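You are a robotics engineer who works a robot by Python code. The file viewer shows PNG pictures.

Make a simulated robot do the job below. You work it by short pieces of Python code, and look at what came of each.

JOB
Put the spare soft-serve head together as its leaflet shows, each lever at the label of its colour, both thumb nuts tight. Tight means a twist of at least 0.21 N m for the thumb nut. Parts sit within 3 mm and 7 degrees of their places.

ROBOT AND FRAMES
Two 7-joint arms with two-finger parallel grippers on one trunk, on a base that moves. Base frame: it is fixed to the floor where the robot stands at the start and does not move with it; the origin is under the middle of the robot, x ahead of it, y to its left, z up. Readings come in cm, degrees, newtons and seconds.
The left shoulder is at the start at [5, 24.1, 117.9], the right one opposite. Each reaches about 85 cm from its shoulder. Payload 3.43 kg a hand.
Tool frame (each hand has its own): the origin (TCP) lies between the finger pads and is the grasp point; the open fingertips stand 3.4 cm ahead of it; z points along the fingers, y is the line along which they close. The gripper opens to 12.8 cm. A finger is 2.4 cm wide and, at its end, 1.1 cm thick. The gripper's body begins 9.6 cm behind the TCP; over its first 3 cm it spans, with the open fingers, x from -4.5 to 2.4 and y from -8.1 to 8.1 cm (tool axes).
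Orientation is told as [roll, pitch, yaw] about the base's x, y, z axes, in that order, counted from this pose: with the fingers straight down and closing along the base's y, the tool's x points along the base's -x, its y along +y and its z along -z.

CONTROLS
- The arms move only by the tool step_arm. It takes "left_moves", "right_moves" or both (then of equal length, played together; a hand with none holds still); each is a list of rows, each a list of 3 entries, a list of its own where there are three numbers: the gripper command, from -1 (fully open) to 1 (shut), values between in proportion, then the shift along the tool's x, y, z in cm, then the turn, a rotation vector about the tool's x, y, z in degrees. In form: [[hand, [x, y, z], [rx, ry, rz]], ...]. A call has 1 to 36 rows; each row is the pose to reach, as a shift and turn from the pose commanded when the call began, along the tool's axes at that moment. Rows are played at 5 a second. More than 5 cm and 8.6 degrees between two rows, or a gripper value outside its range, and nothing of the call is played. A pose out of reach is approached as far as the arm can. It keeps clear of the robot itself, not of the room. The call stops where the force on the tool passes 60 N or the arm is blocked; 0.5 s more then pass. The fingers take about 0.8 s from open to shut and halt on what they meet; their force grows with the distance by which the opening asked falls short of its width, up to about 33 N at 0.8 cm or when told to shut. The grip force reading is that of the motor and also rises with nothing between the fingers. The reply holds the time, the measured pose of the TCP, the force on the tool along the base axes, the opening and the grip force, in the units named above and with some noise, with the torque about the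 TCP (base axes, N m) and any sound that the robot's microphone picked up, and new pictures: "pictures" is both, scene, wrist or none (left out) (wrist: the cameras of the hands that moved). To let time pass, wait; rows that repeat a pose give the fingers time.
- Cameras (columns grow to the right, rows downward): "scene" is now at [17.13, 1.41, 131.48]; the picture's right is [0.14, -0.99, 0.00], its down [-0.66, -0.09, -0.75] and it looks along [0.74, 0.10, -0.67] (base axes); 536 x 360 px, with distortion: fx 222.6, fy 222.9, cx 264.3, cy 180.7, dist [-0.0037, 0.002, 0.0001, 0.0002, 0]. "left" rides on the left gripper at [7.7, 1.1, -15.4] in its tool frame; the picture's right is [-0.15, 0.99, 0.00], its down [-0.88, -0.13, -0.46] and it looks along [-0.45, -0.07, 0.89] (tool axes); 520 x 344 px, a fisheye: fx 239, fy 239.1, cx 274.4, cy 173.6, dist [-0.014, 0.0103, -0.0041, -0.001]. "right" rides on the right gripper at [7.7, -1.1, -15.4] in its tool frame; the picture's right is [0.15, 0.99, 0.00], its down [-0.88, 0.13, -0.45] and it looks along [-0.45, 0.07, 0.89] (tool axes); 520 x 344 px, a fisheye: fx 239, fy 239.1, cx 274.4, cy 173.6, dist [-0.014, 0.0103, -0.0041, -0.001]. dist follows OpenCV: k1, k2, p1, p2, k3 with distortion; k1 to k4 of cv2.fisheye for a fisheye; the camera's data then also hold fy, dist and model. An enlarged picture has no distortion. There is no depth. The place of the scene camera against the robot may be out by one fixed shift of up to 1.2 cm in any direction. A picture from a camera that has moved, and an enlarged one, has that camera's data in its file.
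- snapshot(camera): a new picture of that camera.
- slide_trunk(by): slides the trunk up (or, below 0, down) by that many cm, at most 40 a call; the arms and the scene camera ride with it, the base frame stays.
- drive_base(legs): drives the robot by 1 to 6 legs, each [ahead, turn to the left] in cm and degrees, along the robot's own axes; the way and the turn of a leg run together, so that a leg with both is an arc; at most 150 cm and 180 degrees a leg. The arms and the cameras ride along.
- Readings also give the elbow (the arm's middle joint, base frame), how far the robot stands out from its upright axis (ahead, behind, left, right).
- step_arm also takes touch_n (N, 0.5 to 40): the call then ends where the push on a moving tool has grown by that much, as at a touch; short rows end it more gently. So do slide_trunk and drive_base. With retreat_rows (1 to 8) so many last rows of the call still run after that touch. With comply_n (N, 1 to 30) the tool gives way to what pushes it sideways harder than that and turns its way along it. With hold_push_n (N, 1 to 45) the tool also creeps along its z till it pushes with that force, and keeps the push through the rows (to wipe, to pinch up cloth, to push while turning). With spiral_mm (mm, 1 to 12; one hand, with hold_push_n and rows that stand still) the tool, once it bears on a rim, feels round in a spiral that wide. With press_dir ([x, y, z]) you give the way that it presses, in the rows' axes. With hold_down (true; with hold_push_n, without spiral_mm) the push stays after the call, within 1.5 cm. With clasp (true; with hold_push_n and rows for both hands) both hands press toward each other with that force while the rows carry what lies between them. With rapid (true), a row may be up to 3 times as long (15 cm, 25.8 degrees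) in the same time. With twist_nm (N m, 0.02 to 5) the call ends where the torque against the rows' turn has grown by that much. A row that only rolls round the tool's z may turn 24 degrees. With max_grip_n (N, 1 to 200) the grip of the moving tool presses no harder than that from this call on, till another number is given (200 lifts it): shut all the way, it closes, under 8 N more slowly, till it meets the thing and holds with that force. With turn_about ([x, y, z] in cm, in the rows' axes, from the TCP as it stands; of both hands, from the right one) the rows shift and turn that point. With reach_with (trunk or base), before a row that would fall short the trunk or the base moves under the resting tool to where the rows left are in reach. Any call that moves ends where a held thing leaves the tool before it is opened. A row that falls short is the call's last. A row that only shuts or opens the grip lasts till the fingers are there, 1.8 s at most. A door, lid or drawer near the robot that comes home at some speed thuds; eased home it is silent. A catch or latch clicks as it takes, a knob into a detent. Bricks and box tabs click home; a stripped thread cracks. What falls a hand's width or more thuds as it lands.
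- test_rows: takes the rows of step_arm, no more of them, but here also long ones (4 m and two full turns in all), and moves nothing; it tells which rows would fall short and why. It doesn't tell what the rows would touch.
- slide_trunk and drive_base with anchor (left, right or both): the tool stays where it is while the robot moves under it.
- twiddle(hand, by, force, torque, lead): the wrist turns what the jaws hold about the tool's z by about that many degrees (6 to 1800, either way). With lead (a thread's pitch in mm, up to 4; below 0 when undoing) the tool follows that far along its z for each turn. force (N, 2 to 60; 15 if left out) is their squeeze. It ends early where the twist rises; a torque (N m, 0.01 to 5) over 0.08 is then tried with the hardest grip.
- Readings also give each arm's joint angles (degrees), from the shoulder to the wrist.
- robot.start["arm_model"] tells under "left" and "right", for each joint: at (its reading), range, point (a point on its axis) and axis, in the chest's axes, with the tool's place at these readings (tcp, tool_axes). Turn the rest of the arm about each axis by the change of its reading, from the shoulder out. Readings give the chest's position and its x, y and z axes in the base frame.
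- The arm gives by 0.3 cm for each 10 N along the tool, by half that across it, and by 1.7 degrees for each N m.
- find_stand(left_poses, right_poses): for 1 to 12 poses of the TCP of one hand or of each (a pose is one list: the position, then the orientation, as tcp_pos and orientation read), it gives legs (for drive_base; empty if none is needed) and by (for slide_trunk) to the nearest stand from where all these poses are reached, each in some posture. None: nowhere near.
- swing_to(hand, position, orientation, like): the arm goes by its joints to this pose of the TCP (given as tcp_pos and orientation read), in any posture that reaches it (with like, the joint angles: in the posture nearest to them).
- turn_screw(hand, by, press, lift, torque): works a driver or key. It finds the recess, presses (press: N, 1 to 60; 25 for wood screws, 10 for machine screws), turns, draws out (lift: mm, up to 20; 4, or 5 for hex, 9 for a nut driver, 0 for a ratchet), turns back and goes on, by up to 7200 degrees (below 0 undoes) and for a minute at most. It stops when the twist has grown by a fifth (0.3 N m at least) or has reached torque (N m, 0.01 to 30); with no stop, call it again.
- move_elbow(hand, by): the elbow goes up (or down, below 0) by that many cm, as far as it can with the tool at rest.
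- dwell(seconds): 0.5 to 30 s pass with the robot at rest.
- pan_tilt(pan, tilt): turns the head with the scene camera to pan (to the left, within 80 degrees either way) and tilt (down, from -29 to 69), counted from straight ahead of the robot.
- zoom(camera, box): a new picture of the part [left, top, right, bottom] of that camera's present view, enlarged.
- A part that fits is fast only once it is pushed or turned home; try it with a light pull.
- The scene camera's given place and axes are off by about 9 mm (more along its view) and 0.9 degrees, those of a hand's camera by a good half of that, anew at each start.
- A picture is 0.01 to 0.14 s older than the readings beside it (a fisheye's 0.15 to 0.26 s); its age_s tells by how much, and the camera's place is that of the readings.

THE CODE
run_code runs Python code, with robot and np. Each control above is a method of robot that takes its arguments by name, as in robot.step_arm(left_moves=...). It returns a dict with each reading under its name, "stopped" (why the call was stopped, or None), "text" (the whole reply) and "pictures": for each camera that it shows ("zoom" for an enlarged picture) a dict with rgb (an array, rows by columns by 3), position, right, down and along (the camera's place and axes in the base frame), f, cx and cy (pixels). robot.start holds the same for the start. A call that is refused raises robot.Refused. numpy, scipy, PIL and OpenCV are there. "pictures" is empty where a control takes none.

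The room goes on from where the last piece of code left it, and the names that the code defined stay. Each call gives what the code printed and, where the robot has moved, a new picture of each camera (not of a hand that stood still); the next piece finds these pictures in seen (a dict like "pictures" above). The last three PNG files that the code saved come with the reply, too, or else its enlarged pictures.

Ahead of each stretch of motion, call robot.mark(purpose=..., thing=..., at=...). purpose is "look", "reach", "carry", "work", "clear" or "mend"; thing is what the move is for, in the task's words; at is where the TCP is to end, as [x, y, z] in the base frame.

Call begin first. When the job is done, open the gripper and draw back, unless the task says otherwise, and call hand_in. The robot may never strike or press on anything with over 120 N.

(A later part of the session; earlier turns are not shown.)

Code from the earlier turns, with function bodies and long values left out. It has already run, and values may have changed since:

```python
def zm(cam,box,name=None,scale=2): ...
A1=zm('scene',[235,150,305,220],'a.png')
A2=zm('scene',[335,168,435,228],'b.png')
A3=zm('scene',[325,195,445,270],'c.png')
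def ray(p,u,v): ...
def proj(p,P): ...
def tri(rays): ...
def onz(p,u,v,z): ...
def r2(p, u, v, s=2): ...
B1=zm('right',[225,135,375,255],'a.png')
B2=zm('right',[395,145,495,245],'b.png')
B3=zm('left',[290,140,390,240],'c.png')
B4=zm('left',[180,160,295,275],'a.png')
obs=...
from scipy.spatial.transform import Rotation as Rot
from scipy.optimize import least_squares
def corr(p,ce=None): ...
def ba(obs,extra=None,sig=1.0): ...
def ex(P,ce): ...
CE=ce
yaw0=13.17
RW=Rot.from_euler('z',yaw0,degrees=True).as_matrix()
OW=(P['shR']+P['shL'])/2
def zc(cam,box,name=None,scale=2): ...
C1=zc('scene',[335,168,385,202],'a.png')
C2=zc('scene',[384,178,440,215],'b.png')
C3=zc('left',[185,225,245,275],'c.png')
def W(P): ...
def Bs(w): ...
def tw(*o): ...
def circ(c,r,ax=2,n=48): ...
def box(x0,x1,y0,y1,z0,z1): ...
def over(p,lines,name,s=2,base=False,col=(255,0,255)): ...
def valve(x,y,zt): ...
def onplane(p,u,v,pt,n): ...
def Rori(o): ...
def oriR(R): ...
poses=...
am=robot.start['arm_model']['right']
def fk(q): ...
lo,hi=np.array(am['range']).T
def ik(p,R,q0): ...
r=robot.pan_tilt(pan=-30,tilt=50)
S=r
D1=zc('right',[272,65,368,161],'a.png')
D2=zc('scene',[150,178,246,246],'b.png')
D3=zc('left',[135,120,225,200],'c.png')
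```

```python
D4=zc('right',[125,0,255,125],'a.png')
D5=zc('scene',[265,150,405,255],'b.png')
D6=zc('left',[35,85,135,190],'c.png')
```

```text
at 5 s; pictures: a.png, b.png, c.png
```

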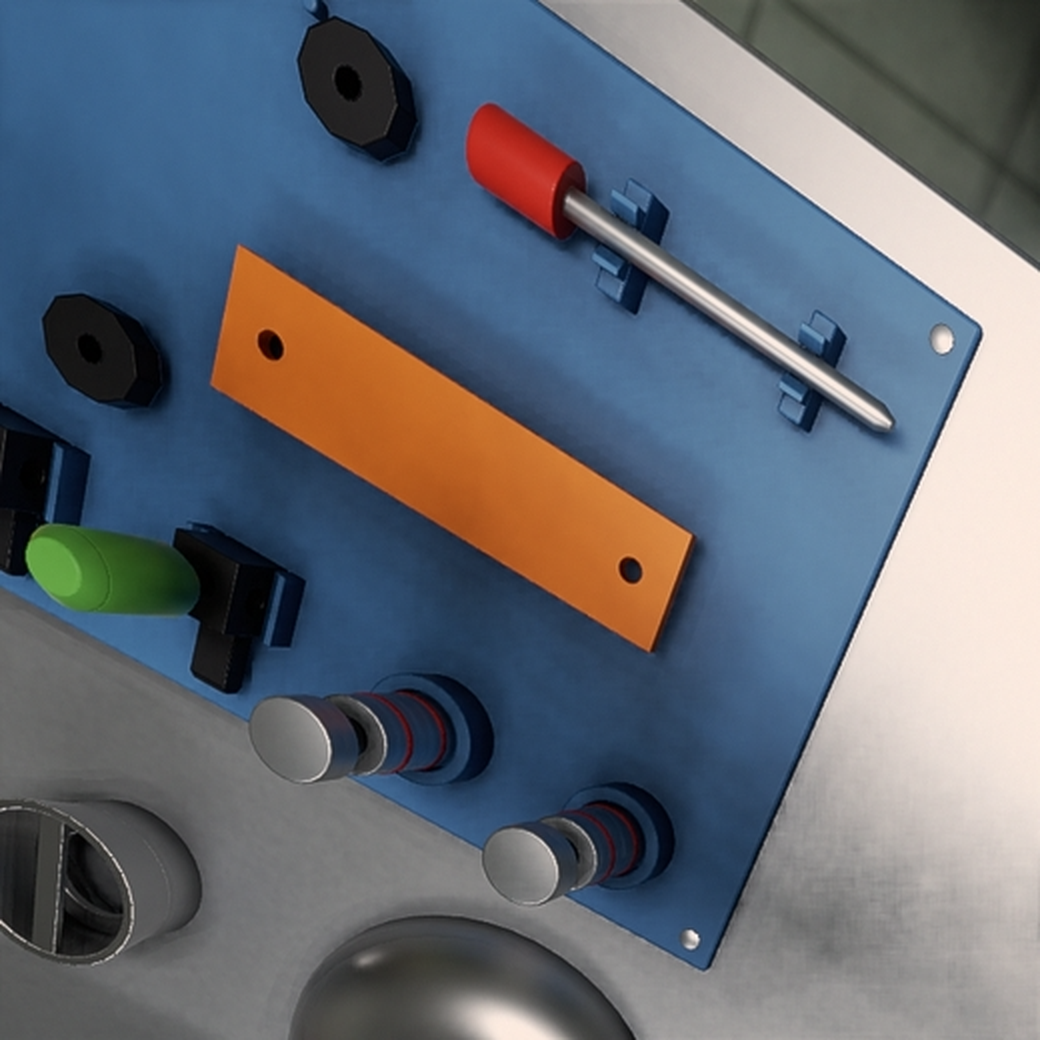

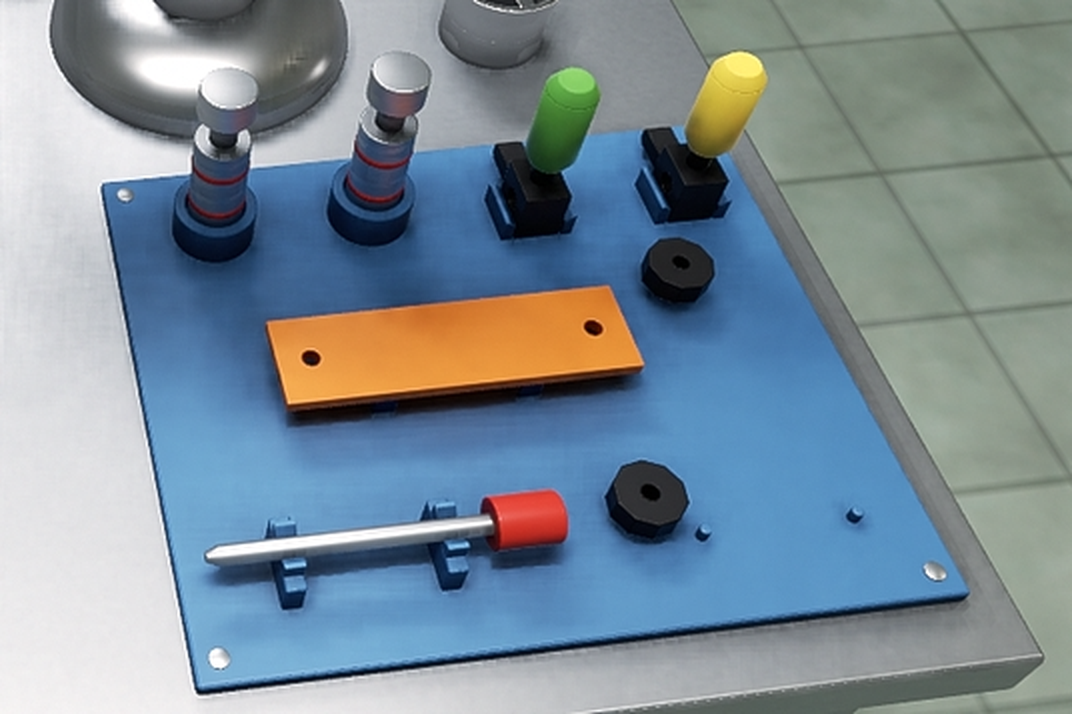

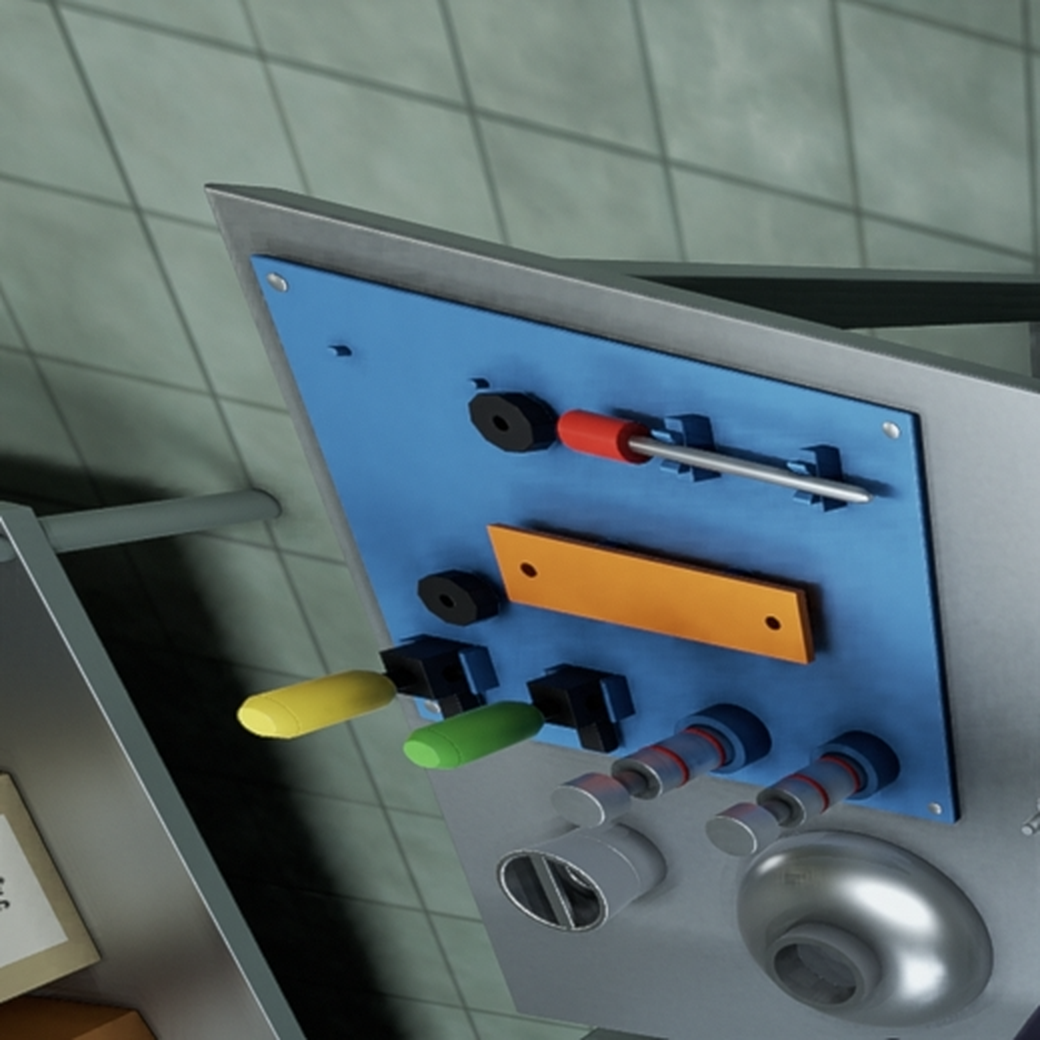

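```python
def add(p,d):
    for k,uv in d.items():
        obs.setdefault(k,[]); obs[k]=[o for o in obs[k] if o[0] is not p]+[(p,)+tuple(uv)]
for z,g in ((A1,'s0'),(A2,'s0'),(A3,'s0'),(C1,'s0'),(C2,'s0'),(B1,'r0'),(B2,'r0'),(B3,'l0'),(B4,'l0'),(C3,'l0'),(D1,'r1'),(D4,'r1'),(D2,'s1'),(D5,'s1'),(D3,'l1'),(D6,'l1')): z['g']=g
add(D1,dict(studR=(183,566),shR=(175,539),shL=(788,916),boreR=(326,560),boreL=(595,729),bsFR=(260,102),midFRt=(626,311),midFLt=(804,434),midBRt=(516,474),midBLt=(692,591),midFRb=(587,291),rFRt=(444,184),rFLt=(503,225),rBRt=(336,359),rBLt=(395,397),rFRb=(413,173),bodyFR=(203,299),bodyBR=(5,631),bodyFL=(864,730),bodyBL=(643,1011),holeR=(374,264),holeM=(551,381),holeL=(831,569),lFRt=(918,512),lFLt=(973,548),lBRt=(804,664),lBLt=(857,699),lFRb=(861,479)))
add(D2,dict(studR=(716,5),studL=(128,63),shR=(730,60),shL=(161,117),boreR=(624,204),boreL=(364,231),bsFR=(858,620),bsFL=(306,684),bsBR=(852,274),midFRt=(526,359),midFLt=(349,377),midBRt=(533,242),midBLt=(364,258),midFRb=(556,427),midFLb=(387,446),rFRt=(696,342),rFLt=(641,347),rBRt=(696,226),rBLt=(645,230),rFRb=(719,410),bodyFR=(808,276),bodyBR=(805,55),bodyFL=(160,344),holeR=(709,315),holeM=(545,331),holeL=(263,364),lFRt=(232,390),lFLt=(175,396),lBRt=(250,271),lBLt=(198,276),lFRb=(274,458)))
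add(D3,dict(shR=(58,744),boreR=(330,661),bsFR=(380,221),bsFL=(945,352),midFRt=(324,474),midFLt=(514,516),midBLt=(510,648),midFRb=(392,422),midFLb=(571,461),rFRt=(132,432),rFLt=(195,445),rBRt=(135,572),rBLt=(197,583),rFRb=(212,382),bodyFR=(119,511),bodyBR=(130,779),lFRt=(641,542),lFRb=(689,488)))
add(D4,dict(v1=(522,864),v2=(291,740),green=(54,563),barL=(630,570),barR=(271,345),nutB=(90,348),nutF=(347,82),tFL=(942,339),tBL=(690,939),barFL=(693,535),barFR=(239,244),barBL=(651,653),barBR=(211,385),pintip=(891,425)))
add(D5,dict(v1=(228,87),v2=(401,72),green=(574,80),yellow=(744,65),barL=(311,358),barR=(593,327),nutB=(681,262),nutF=(650,492),tFL=(219,658),tFR=(934,571),tBL=(125,195),barFL=(287,405),barFR=(644,366),barBL=(266,322),barBR=(610,286),pintip=(206,556)))
add(D6,dict(v1=(731,833),v2=(578,805),green=(421,753),yellow=(257,719),barL=(772,623),barR=(529,570),nutB=(447,600),nutF=(500,422),tFL=(891,430),tFR=(277,282),tBL=(935,808),barFL=(797,591),barFR=(486,526),barBL=(808,663),barBR=(508,601),pintip=(870,497)))
GE={}; ODO=np.zeros(3)
def corr(p,ce=None,ge=None,odo=None):
    e=(ce or CE)[p['cam']]+(GE if ge is None else ge).get(p.get('g'),0)
    R=np.array([p['right'],p['down'],p['along']]).T
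    U,_,Vt=np.linalg.svd(R);R=U@Vt
    q=dict(p); pos=np.array(p['position'])+R@e[:3]
    R2=R@Rot.from_rotvec(np.radians(e[3:])).as_matrix()
    if p.get('g') in ('s0','r0','l0'):
        o=ODO if odo is None else odo; Ro=Rot.from_euler('z',o[2],degrees=True).as_matrix(); pos=Ro@pos+[o[0],o[1],0]; R2=Ro@R2
    q['position']=pos; q['right'],q['down'],q['along']=R2.T
    return q
def projv(q,P):
    d=P-q['position']; z=d@q['along']; return np.c_[q['cx']+q['f']*(d@q['right'])/z,q['cy']+q['f']*(d@q['down'])/z]
def ba(obs,extra=None,sig=1.5,verbose=True):
    global CE,GE,ODO
    keys=[k for k in obs if len(obs[k])>1]; P0=np.array([tri([r2(corr(o[0]),*o[1:]) for o in obs[k]])[0] for k in keys])
    cams=['scene','left','right']; pics={}
    for i,k in enumerate(keys):
        for p,u,v in obs[k]: e=pics.setdefault(id(p),[p,[],[]]); e[1].append(i); e[2].append((u,v))
    gs=sorted({e[0]['g'] for e in pics.values()}); n=21+6*len(gs)
    def un(x): return {c:x[6*i:6*i+6] for i,c in enumerate(cams)},{g:x[21+6*i:27+6*i] for i,g in enumerate(gs)},x[18:21],x[n:].reshape(-1,3)
    def f(x):
        ce,ge,odo,P=un(x); res=[]
        for p,ii,uv in pics.values(): res.append((((projv(corr(p,ce,ge,odo),P[ii])+.5)*2-.5-np.array(uv))/sig).ravel())
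        res+=[ce['scene']/[.7,.7,.9,.55,.55,.55],ce['left']/[.3,.3,.4,.3,.3,.3],ce['right']/[.3,.3,.4,.3,.3,.3],odo/[.4,.4,.3]]
        for g in gs: res.append(ge[g]/([.2,.2,.2,.15,.15,.15] if g[0]=='s' else [.05,.05,.05,.07,.07,.07]))
        if extra: res.append(np.array(extra(dict(zip(keys,P)),ce)))
        return np.concatenate(res)
    x0=np.r_[np.concatenate([CE[c] for c in cams]),ODO,np.concatenate([GE.get(g,np.zeros(6)) for g in gs]),P0.ravel()]
    s=least_squares(f,x0,loss='soft_l1',f_scale=2,max_nfev=40)
    CE,GE,ODO,P=un(s.x); C=np.linalg.inv(s.jac.T@s.jac); sd=np.sqrt(np.diag(C))
    if verbose:
        print({k:v.round(2) for k,v in CE.items()},'sd right',sd[12:18].round(2),'odo',ODO.round(2),'rms',np.sqrt(np.mean(s.fun**2)).round(2))
        print({k:v.round(2).tolist() for k,v in GE.items()})
        for p,ii,uv in pics.values():
            e=(projv(corr(p),P[ii])+.5)*2-.5-np.array(uv)
            for i,ee in zip(ii,e):
                if np.linalg.norm(ee)>4.5: print('outlier',keys[i],p['g'],ee.round(1))
    return dict(zip(keys,P)),dict(zip(keys,sd[n:].reshape(-1,3)))
def ex(P,ce):
    r=[]
    for g in (['tFL','tFR','tBL','tBR'],['bsFR','bsFL','bsBR'],['studR','studL'],['shR','shL'],['barFL','barFR','barBL','barBR','barL','barR'],['bodyFR','bodyBR','bodyFL','boreR','boreL'],['midFRt','midFLt','midBRt','midBLt','rFRt','rFLt','rBRt','rBLt','lFRt','lFLt','lBRt','lBLt']):
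        zz=np.array([P[k][2] for k in g]); r+=list((zz-zz.mean())/.02)
    return r
P,SD=ba(obs,ex)
def setW(P):
    global RW,OW,yaw0
    d=sum(P[b]-P[a] for a,b in (('shR','shL'),('bsFR','bsFL'),('rFRt','lFLt'),('rBRt','lBLt'),('bodyFR','bodyFL')))
    yaw0=np.degrees(np.arctan2(-d[0],d[1])); RW=Rot.from_euler('z',yaw0,degrees=True).as_matrix()
    OW=(P['shR']+P['shL'])/2; OW[2]=(P['boreR'][2]+P['boreL'][2])/2; print('yaw0',yaw0,'OW',OW)
setW(P)
for k,v in P.items(): print(k,W(v).round(2),SD[k].round(2))
```

```text
{'scene': array([ 0.01, -0.28,  0.74, -0.24, -0.51,  0.01]), 'left': array([ 0.05, -0.42, -0.35,  0.29, -0.18,  0.42]), 'right': array([ 0.14,  0.3 ,  0.13, -0.04,  0.2 ,  0.18])} sd right [0.25 0.24 0.29 0.11 0.13 0.19] odo [-0.06 -0.1   0.01] rms 0.55
{'l0': [-0.01, 0.01, -0.01, -0.0, -0.03, 0.03], 'l1': [0.01, -0.01, 0.0, 0.01, 0.02, -0.01], 'r0': [0.01, 0.02, -0.02, -0.0, 0.05, -0.0], 'r1': [-0.01, -0.01, 0.02, 0.0, -0.03, 0.01], 's0': [0.03, 0.09, -0.07, 0.05, -0.07, 0.0], 's1': [-0.03, -0.12, 0.11, -0.06, 0.03, -0.0]}
outlier rFRt s0 [ 4.9 -0.4]
yaw0 12.990411485832135 OW [61.98800943 30.41036735 87.63810671]
studR [-0.   -5.82  5.83] [0.31 0.21 0.4 ]
studL [-0.04  5.81  5.84] [0.3  0.24 0.4 ]
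shR [ 0.01 -5.81  4.01] [0.31 0.21 0.41]
shL [-0.01  5.81  4.01] [0.3  0.24 0.41]
boreR [-0.41 -2.8  -0.  ] [0.31 0.21 0.43]
boreL [-0.41  2.81  0.  ] [0.3  0.23 0.43]
bsFR [ -5.83  -6.51 -10.37] [0.29 0.2  0.51]
bsFL [ -5.82   6.52 -10.37] [0.28 0.23 0.51]
bsBR [  4.23  -6.54 -10.37] [0.36 0.22 0.51]
midFRt [-5.99 -1.69  2.76] [0.27 0.2  0.42]
midFLt [-5.98  1.67  2.77] [0.27 0.21 0.42]
midBRt [-3.27 -1.68  2.77] [0.29 0.21 0.42]
midFRb [-5.99 -1.67  0.11] [0.28 0.2  0.43]
midFLb [-5.99  1.68  0.09] [0.27 0.21 0.43]
rFRt [-6.01 -4.98  2.76] [0.28 0.2  0.42]
rFLt [-6.   -3.94  2.76] [0.28 0.2  0.42]
rBRt [-3.23 -4.98  2.78] [0.29 0.2  0.42]
rFRb [-5.98 -4.98  0.07] [0.28 0.2  0.43]
bodyFR [-2.8  -6.79 -0.  ] [0.3  0.2  0.43]
bodyBR [ 3.35 -6.79  0.  ] [0.34 0.22 0.43]
holeR [-4.6  -5.03  1.53] [0.29 0.2  0.43]
holeM [-4.61 -1.71  1.48] [0.28 0.21 0.43]
holeL [-4.62  3.89  1.51] [0.28 0.22 0.43]
v1 [  9.14 -24.55  -1.23] [0.42 0.26 0.45]
v2 [  9.2  -31.58  -1.27] [0.43 0.29 0.45]
green [  8.12 -38.55  -1.6 ] [0.44 0.33 0.45]
yellow [  8.12 -45.53  -1.62] [0.47 0.38 0.45]
barL [  0.69 -26.78  -8.23] [0.37 0.26 0.49]
barR [  0.69 -38.39  -8.23] [0.39 0.33 0.49]
nutB [  3.69 -43.39  -8.57] [0.43 0.36 0.5 ]
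nutF [ -6.62 -38.08  -8.57] [0.35 0.33 0.5 ]
tFL [-10.33 -21.05 -10.18] [0.29 0.23 0.51]
tFR [-10.33 -48.13 -10.19] [0.36 0.4  0.51]
tBL [ 11.72 -21.05 -10.18] [0.44 0.25 0.51]
barFL [ -1.32 -25.36  -8.24] [0.35 0.25 0.49]
barFR [ -1.3  -39.76  -8.23] [0.38 0.34 0.49]
barBL [  2.66 -25.37  -8.23] [0.38 0.26 0.49]
barBR [  2.68 -39.79  -8.23] [0.41 0.34 0.49]
pintip [ -7.32 -21.02  -8.2 ] [0.31 0.23 0.49]
tBR [ 11.77 -48.07 -10.19] [0.51 0.4  0.51]
midBLt [-3.24  1.71  2.77] [0.29 0.22 0.42]
rBLt [-3.24 -3.92  2.78] [0.29 0.2  0.42]
bodyFL [-2.79  6.79 -0.01] [0.29 0.24 0.43]
lFRt [-5.99  3.92  2.76] [0.27 0.22 0.42]
lFLt [-5.99  5.    2.77] [0.27 0.22 0.42]
lBRt [-3.25  3.95  2.77] [0.28 0.22 0.42]
lBLt [-3.24  5.01  2.78] [0.28 0.23 0.42]
lFRb [-6.    3.94  0.12] [0.27 0.22 0.43]
at 5 s; pictures: none, as the robot has not moved
```

```python
def head():
    L=box(-6,-3.24,-4.99,-3.93,.1,2.77)+box(-6,-3.24,-1.68,1.68,.1,2.77)+box(-6,-3.24,3.93,4.99,.1,2.77)+box(-2.8,3.35,-6.79,6.79,0,0)
    for s in (-1,1): L+=[circ([-.41,s*2.805,0],1.2),circ([0,s*5.81,4.01],.7),circ([0,s*5.81,0],.7),circ([0,s*5.81,5.83],.3)]
    for y in (-4.99,-1.68,3.93): L.append(circ([-4.61,y,1.5],.45,1))
    return L
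def valve(x,y,zt): return [circ([x,y,zt-d],r) for d,r in ((0,1.15),(1.2,1.15),(3.0,1.15),(4.3,1.18),(6.6,1.18))]
over(D1,head()+[circ([-.41,-2.805,-5.8],1.2)],'a.png')
over(D2,head(),'b.png')
over(C1,valve(*W(P['v1']))+valve(*W(P['v2'])),'c.png')
```

```text
at 5 s; pictures: a.png, b.png, c.png
```

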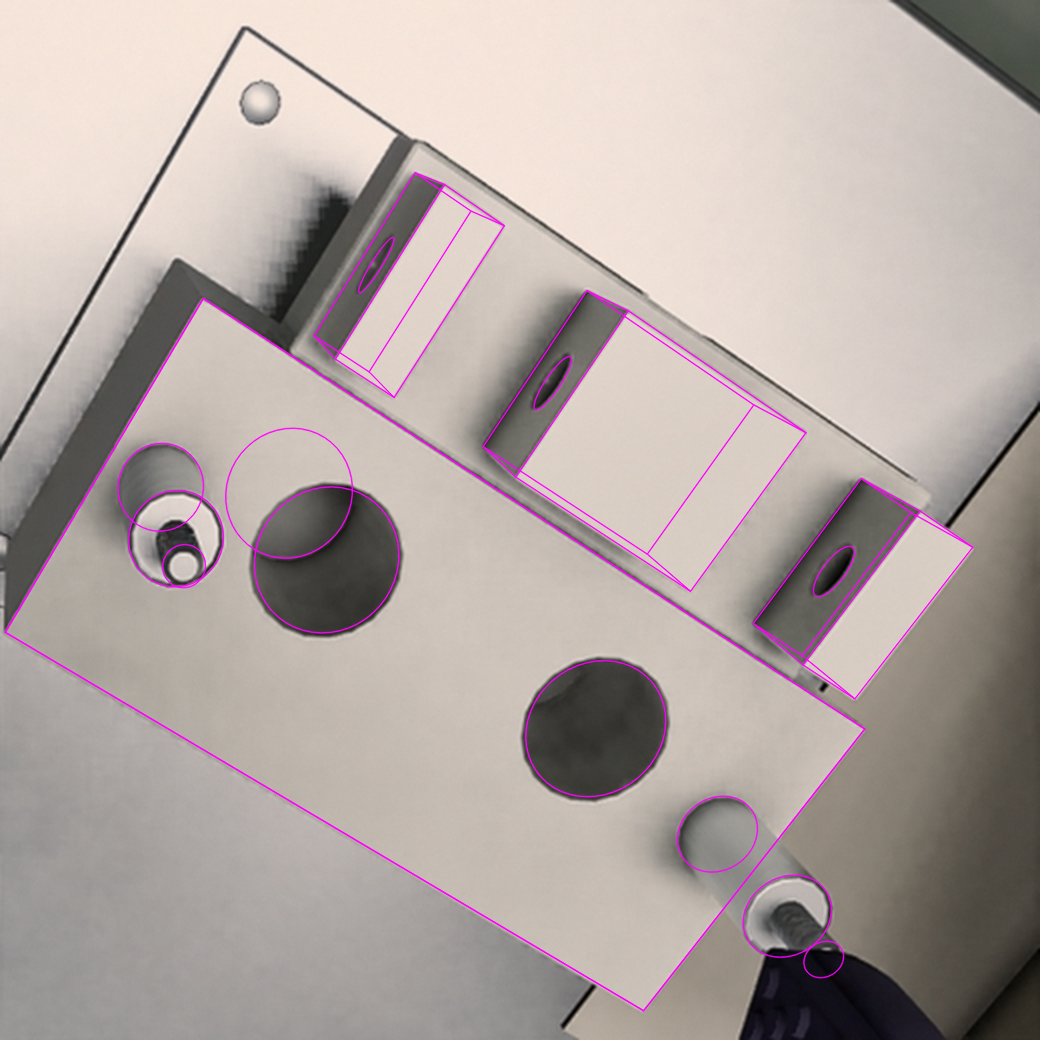

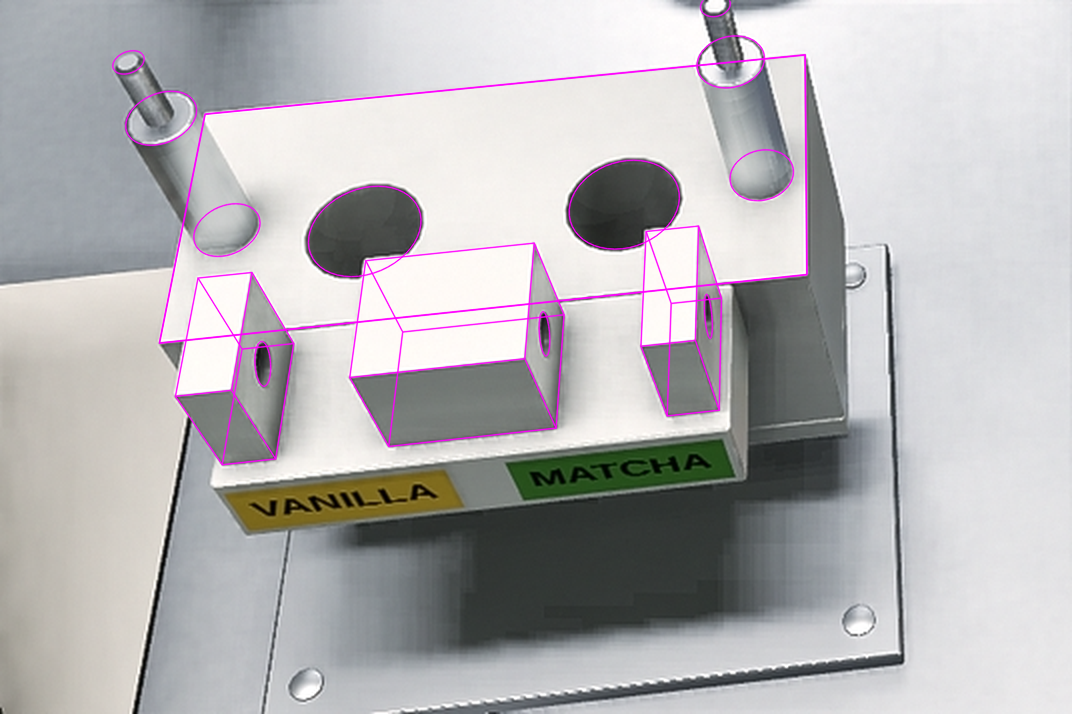

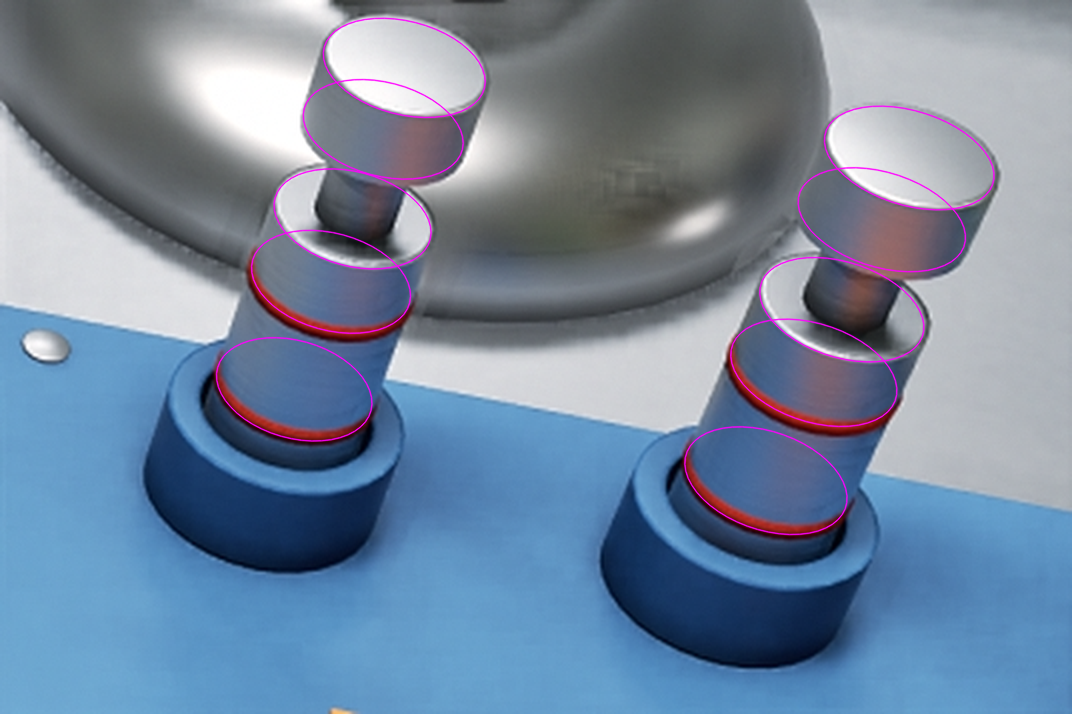

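```python
from scipy.spatial.transform import Slerp
from scipy.interpolate import PchipInterpolator
def gv(op): return float(np.clip(1-2*op/12.8,-1,1))
G=-1.0
def pose(): return np.array(S['right_tcp_pos'],float),Rori(S['right_orientation'])
def RY(y): return Rori([0,0,yaw0+y])   # yaw in the work frame
def show(r=None):
    r=r or S; p=np.array(r['right_tcp_pos']); o=oriR(RW.T@Rori(r['right_orientation']))
    print('t',r['clock'],'W',W(p).round(2),'ori',o.round(2),'F',(RW.T@r['right_ft_force']).round(1),'T',(RW.T@r['right_torque']).round(2),'open',r['right_opening'],'grip',r['right_grip_force'],'q',r['right_joint angles'],'stop:',r['stopped'])
    known=('clock','left_','right_','trunk','robot x','stands','chest','head pan')
    for l in r['text'].split('\n'):
        if not l.startswith(known): print('   >',l)
def rows_for(wps,R=None,op=None,vmax=4.0,wmax=8.0,rspan=(0,1),gspan=(0,1),n=None,ease=True,start=None):
    p0,Rs=start or pose(); pts=np.array([p0]+[Bs(w) for w in wps]); R=Rs if R is None else R
    d=np.r_[0,np.cumsum(np.maximum(np.linalg.norm(np.diff(pts,axis=0),axis=1),1e-4))]
    ptsW=np.array([W(p) for p in pts]); f=PchipInterpolator(d/d[-1],ptsW)
    uu=np.linspace(0,1,400); dense=f(uu); s=np.r_[0,np.cumsum(np.linalg.norm(np.diff(dense,axis=0),axis=1))]+uu*1e-6
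    rv=Rot.from_matrix(Rs.T@R).as_rotvec(); g1=G if op is None else (1.0 if op==0 else gv(op))
    def mk(n):
        t=np.arange(1,n+1)/n; e=(0.35*t+0.65*(3*t**2-2*t**3)) if ease else t; out=[]
        for a in e:
            w=f(np.interp(a*s[-1],s,uu)); b=np.clip((a-rspan[0])/(rspan[1]-rspan[0]),0,1); c=np.clip((a-gspan[0])/(gspan[1]-gspan[0]),0,1)
            out.append([float(G+(g1-G)*c),(Rs.T@(Bs(w)-p0)).tolist(),np.degrees(rv*b).tolist()])
        return out
    if n: return mk(n)
    for n in range(1,37):
        o=mk(n); a=np.array([[0]*6]+[x[1]+x[2] for x in o]); dd=np.diff(a,axis=0)
        if np.linalg.norm(dd[:,:3],axis=1).max()<=vmax and np.linalg.norm(dd[:,3:],axis=1).max()<=wmax: return o
    raise ValueError('too long')
def play(rows,**kw):
    global S,G
    S=robot.step_arm(right_moves=rows,**kw); G=rows[-1][0]; show(); return S
def go(wps,R=None,op=None,kw={},hold=0,test=False,**k):
    rows=rows_for(wps,R,op,**k); rows+= [rows[-1]]*hold
    if test: print(len(rows),robot.test_rows(right_moves=rows)['text']); return
    return play(rows,**kw)
def mark(p,t,w): robot.mark(purpose=p,thing=t,at=[round(float(x),1) for x in Bs(w)])
v1=W(P['v1'])
tgt=[v1[0],v1[1],v1[2]+3.4+3.5]
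go([[7.5,-20,14],tgt],RY(-90),5.0,rspan=(0,.95),wmax=8.4,test=True)
mark('reach','first valve',tgt)
go([[7.5,-20,14],tgt],RY(-90),5.0,rspan=(0,.95),wmax=8.4)
```

```text
19 every row is in reach
t 9.6 W [  9.24 -24.61   5.7 ] ori [ -0.1    0.1  -89.79] F [ 0.5 -0.6  0.5] T [-0.01  0.    0.02] open 5.0 grip 0.0 q [107.7, 52.8, -116.5, 92.9, -79.6, 77.5, -31.2] stop: None
   > right joints allow a turn about the tool's z of: [210.0, -140.0]
at 10 s; pictures: scene, right
```

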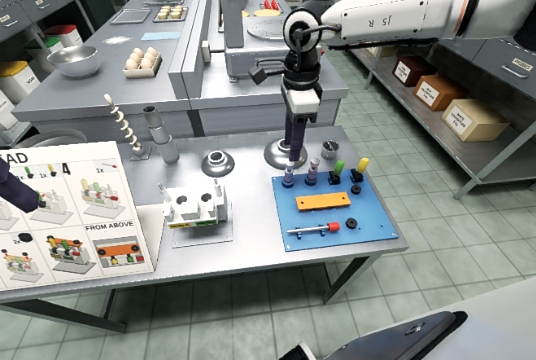

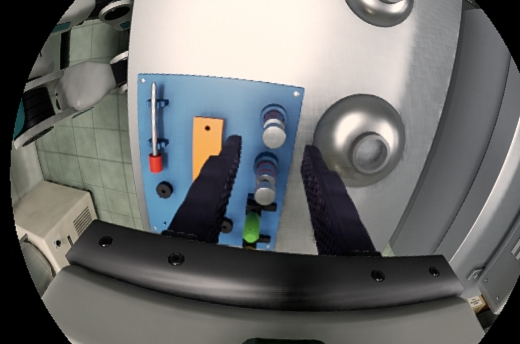

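```python
E1=zc('right',[215,80,335,215],'a.png'); E1['g']='r2'
E2=zc('right',[128,65,238,210],'b.png'); E2['g']='r2'
E3=zc('scene',[270,135,330,195],'c.png'); E3['g']='s2'
S2=S
for k in ('v1','v2','tBL'): print(k,((proj(corr(E1),P[k])+.5)*2-.5).round(0))
for k in ('barL','barFL','barBL','tFL','pintip','nutF'): print(k,((proj(corr(E2),P[k])+.5)*2-.5).round(0))
def tool(w,S_=None):
    S_=S_ or S; return np.array(S_['right_tcp_pos'])+Rori(S_['right_orientation'])@np.array(w,float)
for sx in (-1.2,1.2):
    for sy in (-2.5,2.5): print(sx,sy,((proj(corr(E1),tool([sx,sy,3.4]))+.5)*2-.5).round(0),((proj(corr(E3),tool([sx,sy,3.4]))+.5)*2-.5).round(0))
```

```text
v1 [496. 475.]
v2 [435. 905.]
tBL [675. 140.]
barL [752. 527.]
barFL [657. 449.]
barBL [846. 477.]
tFL [241. 154.]
pintip [341. 182.]
nutF [457. 914.]
-1.2 -2.5 [281. 640.] [510. 289.]
-1.2 2.5 [690. 694.] [460. 132.]
1.2 -2.5 [299. 450.] [398. 299.]
1.2 2.5 [729. 510.] [354. 142.]
at 10 s; pictures: a.png, b.png, c.png
```

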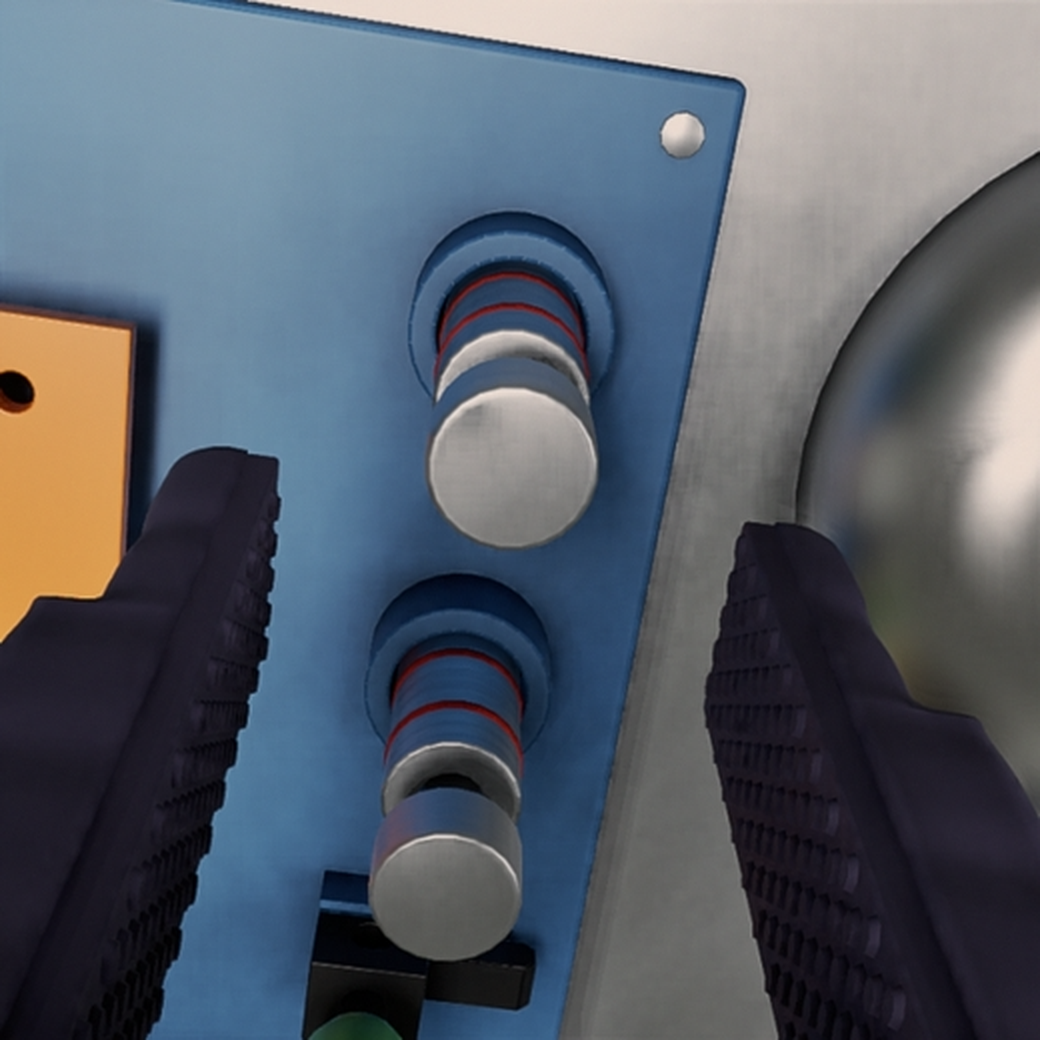

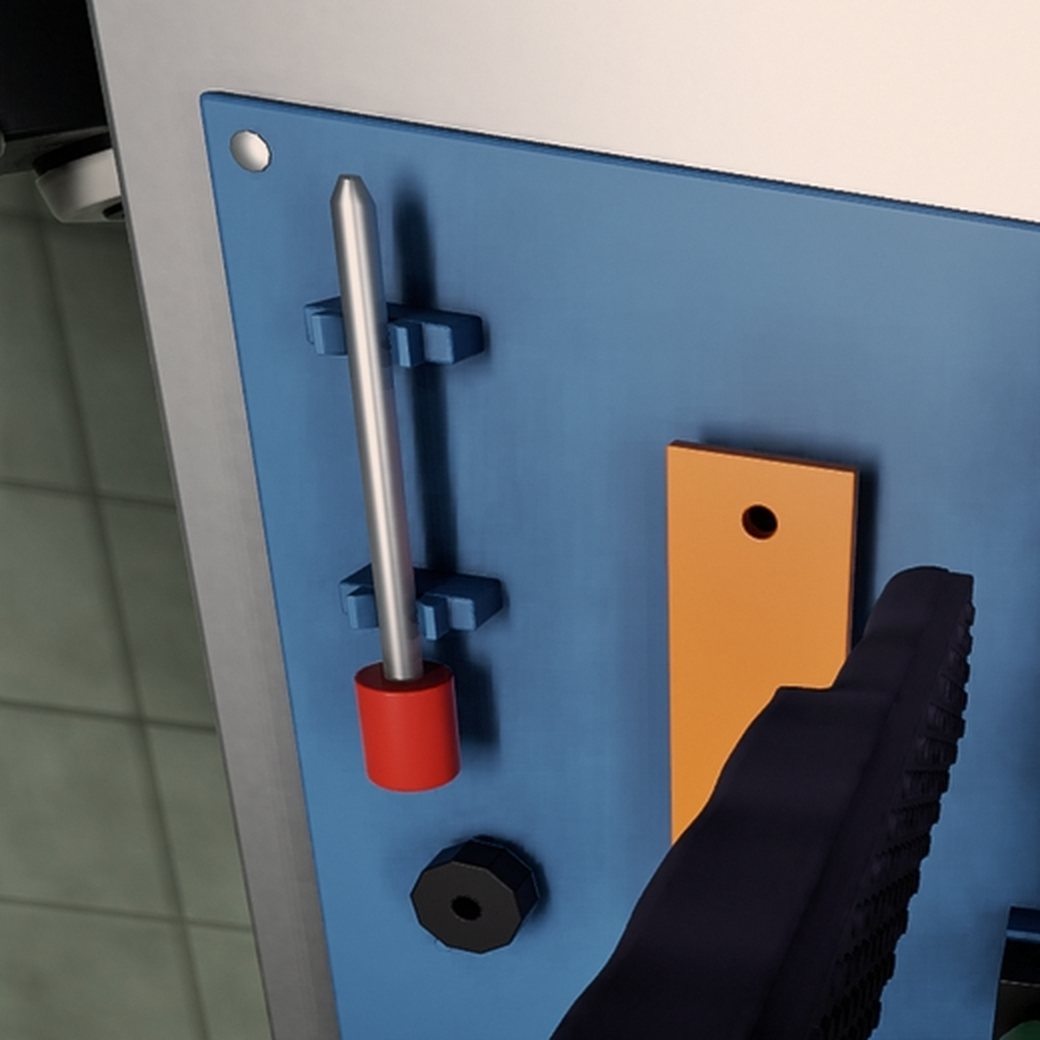

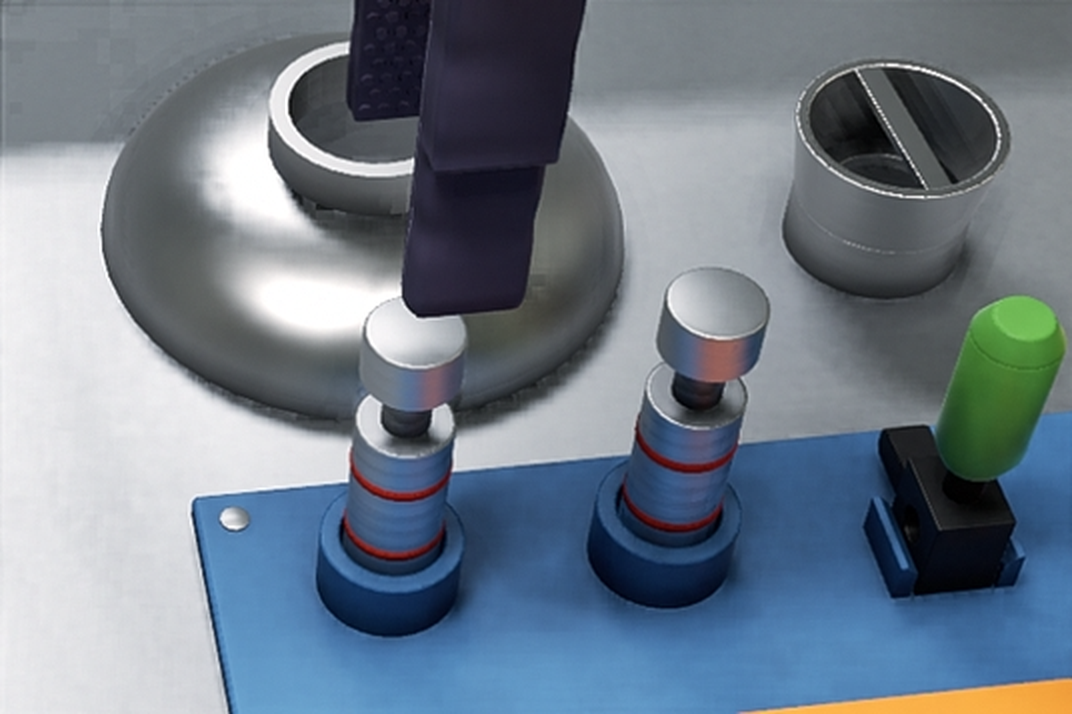

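```python
add(E1,dict(v1=(513,467),v2=(446,897),tBL=(683,134)))
add(E2,dict(barL=(759,522),barFL=(667,446),barBL=(855,472),tFL=(250,150),pintip=(349,177),nutF=(466,908)))
add(E3,dict(v2=(718,305),green=(1022,317),tBL=(234,518)))
FO=[(E1,S2,[1.17,-2.71,3.4],(277,457)),(E1,S2,[1.17,2.71,3.4],(744,522)),(E3,S2,[1.17,2.71,3.4],(355,119))]
def ex2(P,ce):
    r=ex(P,ce)
    for p,S_,w,uv in FO:
        o,d=r2(corr(p,ce),*uv); X=tool(w,S_); r+=list(np.cross(X-o,d)/(.06 if p['cam']=='right' else .15))
    return r
P,SD=ba(obs,ex2); setW(P)
for k in ('v1','v2','green','yellow','boreL','boreR','tFL'): print(k,W(P[k]).round(2),SD[k].round(2))
for p,S_,w,uv in FO: print(((proj(corr(p),tool(w,S_))+.5)*2-.5).round(0),uv)
show()
```

```text
{'scene': array([ 0.  , -0.03,  0.89, -0.28, -0.55, -0.03]), 'left': array([ 0.2 , -0.59, -0.13,  0.32, -0.12,  0.34]), 'right': array([ 0.14,  0.19,  0.43, -0.05,  0.25,  0.12])} sd right [0.05 0.06 0.14 0.08 0.1  0.15] odo [-0.12 -0.26  0.01] rms 0.55
{'l0': [-0.01, 0.0, -0.0, 0.0, -0.04, 0.03], 'l1': [0.02, -0.01, 0.0, 0.01, 0.03, -0.01], 'r0': [0.01, 0.02, -0.01, 0.0, 0.04, -0.0], 'r1': [-0.01, 0.01, 0.03, -0.01, -0.03, 0.0], 'r2': [-0.02, 0.01, -0.0, -0.02, -0.01, 0.01], 's0': [-0.06, 0.07, -0.09, 0.07, -0.11, -0.0], 's1': [-0.0, -0.13, 0.12, -0.05, 0.01, -0.03], 's2': [-0.02, -0.05, 0.0, 0.02, 0.01, 0.02]}
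outlier rFRt s0 [ 4.9 -0.4]
yaw0 13.081845523733053 OW [62.02763706 30.53807607 87.11810758]
v1 [  9.24 -24.7   -1.29] [0.07 0.06 0.19]
v2 [  9.25 -31.77  -1.3 ] [0.08 0.08 0.18]
green [  8.18 -38.76  -1.61] [0.1  0.1  0.19]
yellow [  8.17 -45.79  -1.65] [0.13 0.12 0.2 ]
boreL [-0.41  2.83  0.  ] [0.08 0.08 0.18]
boreR [-0.42 -2.82 -0.  ] [0.07 0.06 0.18]
tFL [-10.4  -21.17 -10.24] [0.07 0.06 0.2 ]
[278. 453.] (277, 457)
[751. 519.] (744, 522)
[357. 125.] (355, 119)
t 9.6 W [  9.13 -24.74   6.22] ori [ -0.1    0.1  -89.88] F [ 0.5 -0.6  0.5] T [-0.01  0.    0.02] open 5.0 grip 0.0 q [107.7, 52.8, -116.5, 92.9, -79.6, 77.5, -31.2] stop: None
   > right joints allow a turn about the tool's z of: [210.0, -140.0]
at 10 s; pictures: none, as the robot has not moved
```

```python
v1=W(P['v1']); tgt=[v1[0],v1[1],v1[2]-1.4+3.4]
mark('reach','first valve',tgt)
go([tgt],RY(-90),3.6,vmax=1.6)
z=zc('right',[235,110,315,190],'a.png'); over(z,valve(*v1),'a.png')
z=zc('scene',[270,145,330,195],'b.png')
```

```text
t 11.3 W [  9.15 -24.64   0.84] ori [  0.1    0.   -90.28] F [-0.   1.1  0. ] T [0.02 0.01 0.  ] open 4.1 grip 0.0 q [101.2, 51.7, -117.7, 91.6, -83.4, 71.1, -30.1] stop: None
   > right joints allow a turn about the tool's z of: [200.0, -140.0]
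at 11 s; pictures: scene, right, a.png, b.png
```

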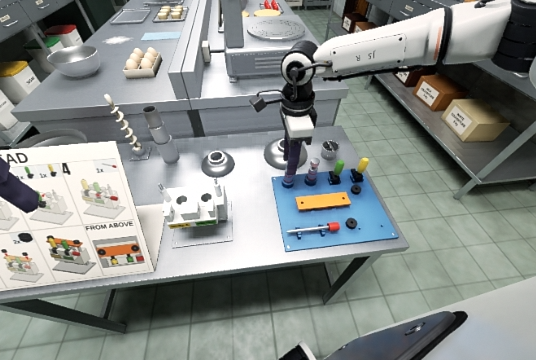

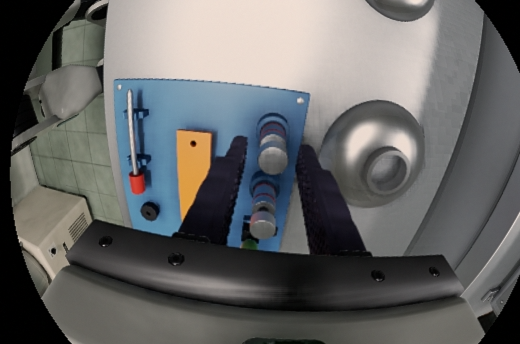

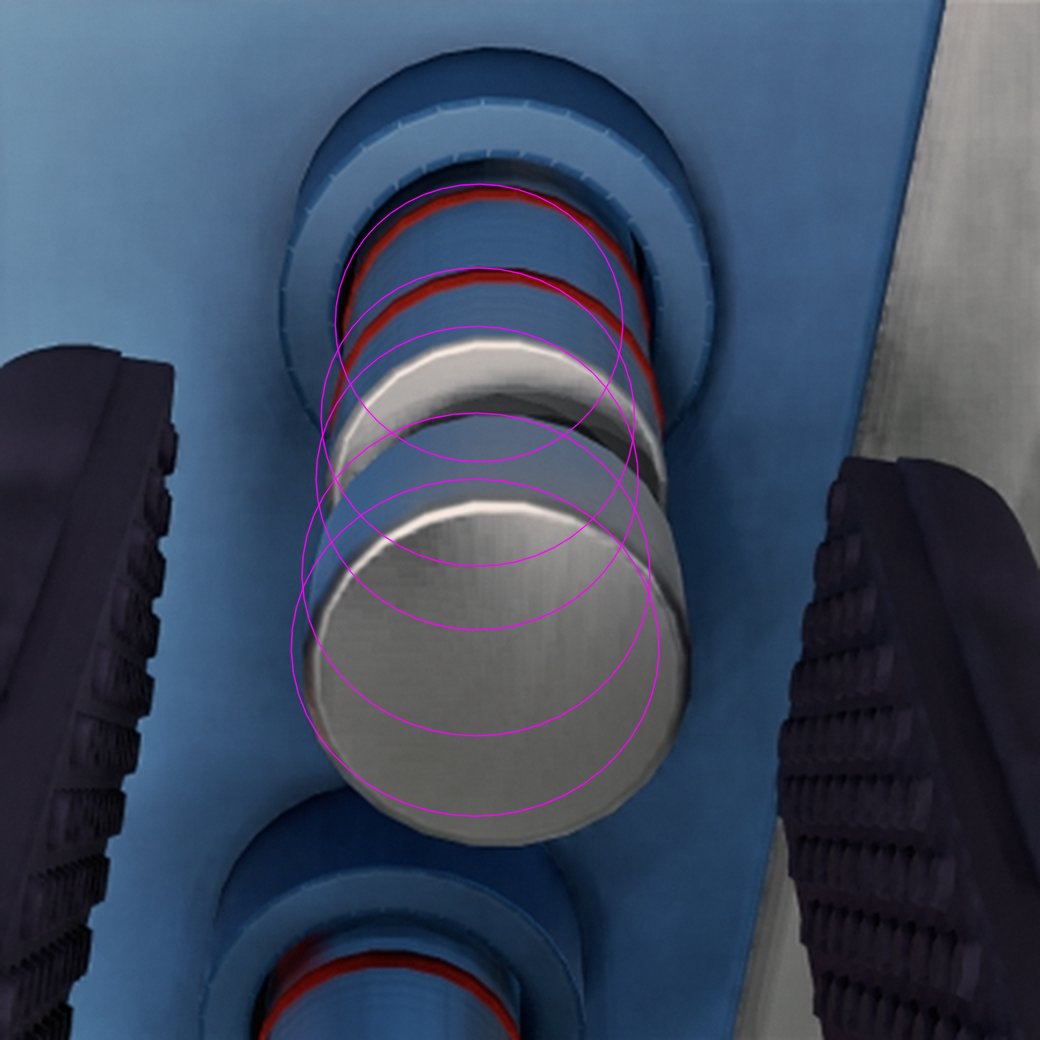

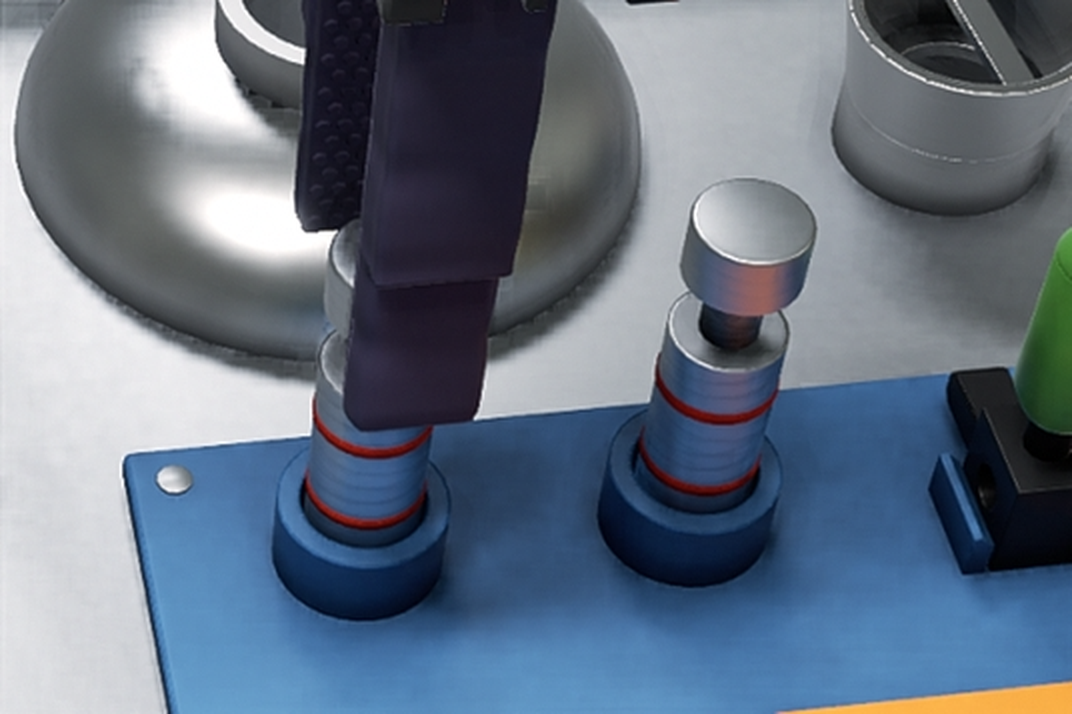

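```python
for i in range(4):
    s=robot.snapshot(camera='right'); p=s['pictures']['right']; print(s.keys() if i==0 else '',p['position'],p['right'],p['along'])
print(S['pictures'].keys(),seen['right']['position'],seen['right']['along'],S['right_tcp_pos'])
def camtool(p,cam='right'):
    # tool pose from the nominal camera pose
    Rc=np.array([p['right'],p['down'],p['along']]).T; U,_,Vt=np.linalg.svd(Rc); Rc=U@Vt
    Rt=Rc@RCT.T; return np.array(p['position'])-Rt@PCT,Rt
p=robot.start['pictures']['right']; Rt=Rori(robot.start['right_orientation']); RCT=Rt.T@np.array([p['right'],p['down'],p['along']]).T; PCT=Rt.T@(p['position']-np.array(robot.start['right_tcp_pos'])); print(RCT.round(4),PCT.round(3))
Rt=Rori(S2['right_orientation']);p=E1; print((Rt.T@np.array([p['right'],p['down'],p['along']]).T).round(4),(Rt.T@(p['position']-np.array(S2['right_tcp_pos']))).round(3))
E4=zc('right',[235,110,315,190]); over(E4,valve(*v1),'a.png'); t,R_=camtool(E4); print(W(t),oriR(RW.T@R_))
```

```text
dict_keys(['stopped', 'text', 'taken', 'pictures']) [ 73.72  16.01 103.31] [0.9322 0.362  0.0016] [ 0.167  -0.4262 -0.8891]
 [ 73.72  16.01 103.31] [0.9322 0.362  0.0016] [ 0.167  -0.4262 -0.8891]
 [ 73.72  16.01 103.31] [0.9322 0.362  0.0016] [ 0.167  -0.4262 -0.8891]
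 [ 73.72  16.01 103.31] [0.9322 0.362  0.0016] [ 0.167  -0.4262 -0.8891]
dict_keys([]) [ 73.72  16.01 103.31] [ 0.167  -0.4262 -0.8891] [76.52, 8.61, 87.96]
[[ 1.487e-01 -8.805e-01 -4.499e-01]
 [ 9.889e-01  1.325e-01  6.740e-02]
 [ 3.000e-04 -4.549e-01  8.905e-01]] [  7.789  -1.11  -15.406]
[[ 1.460e-01 -8.804e-01 -4.511e-01]
 [ 9.893e-01  1.303e-01  6.600e-02]
 [ 7.000e-04 -4.559e-01  8.900e-01]] [  7.905  -1.209 -15.554]
[  9.19046043 -24.63778969   0.81112243] [  0.13110721  -0.16176544 -90.40947543]
at 11 s; pictures: a.png
```

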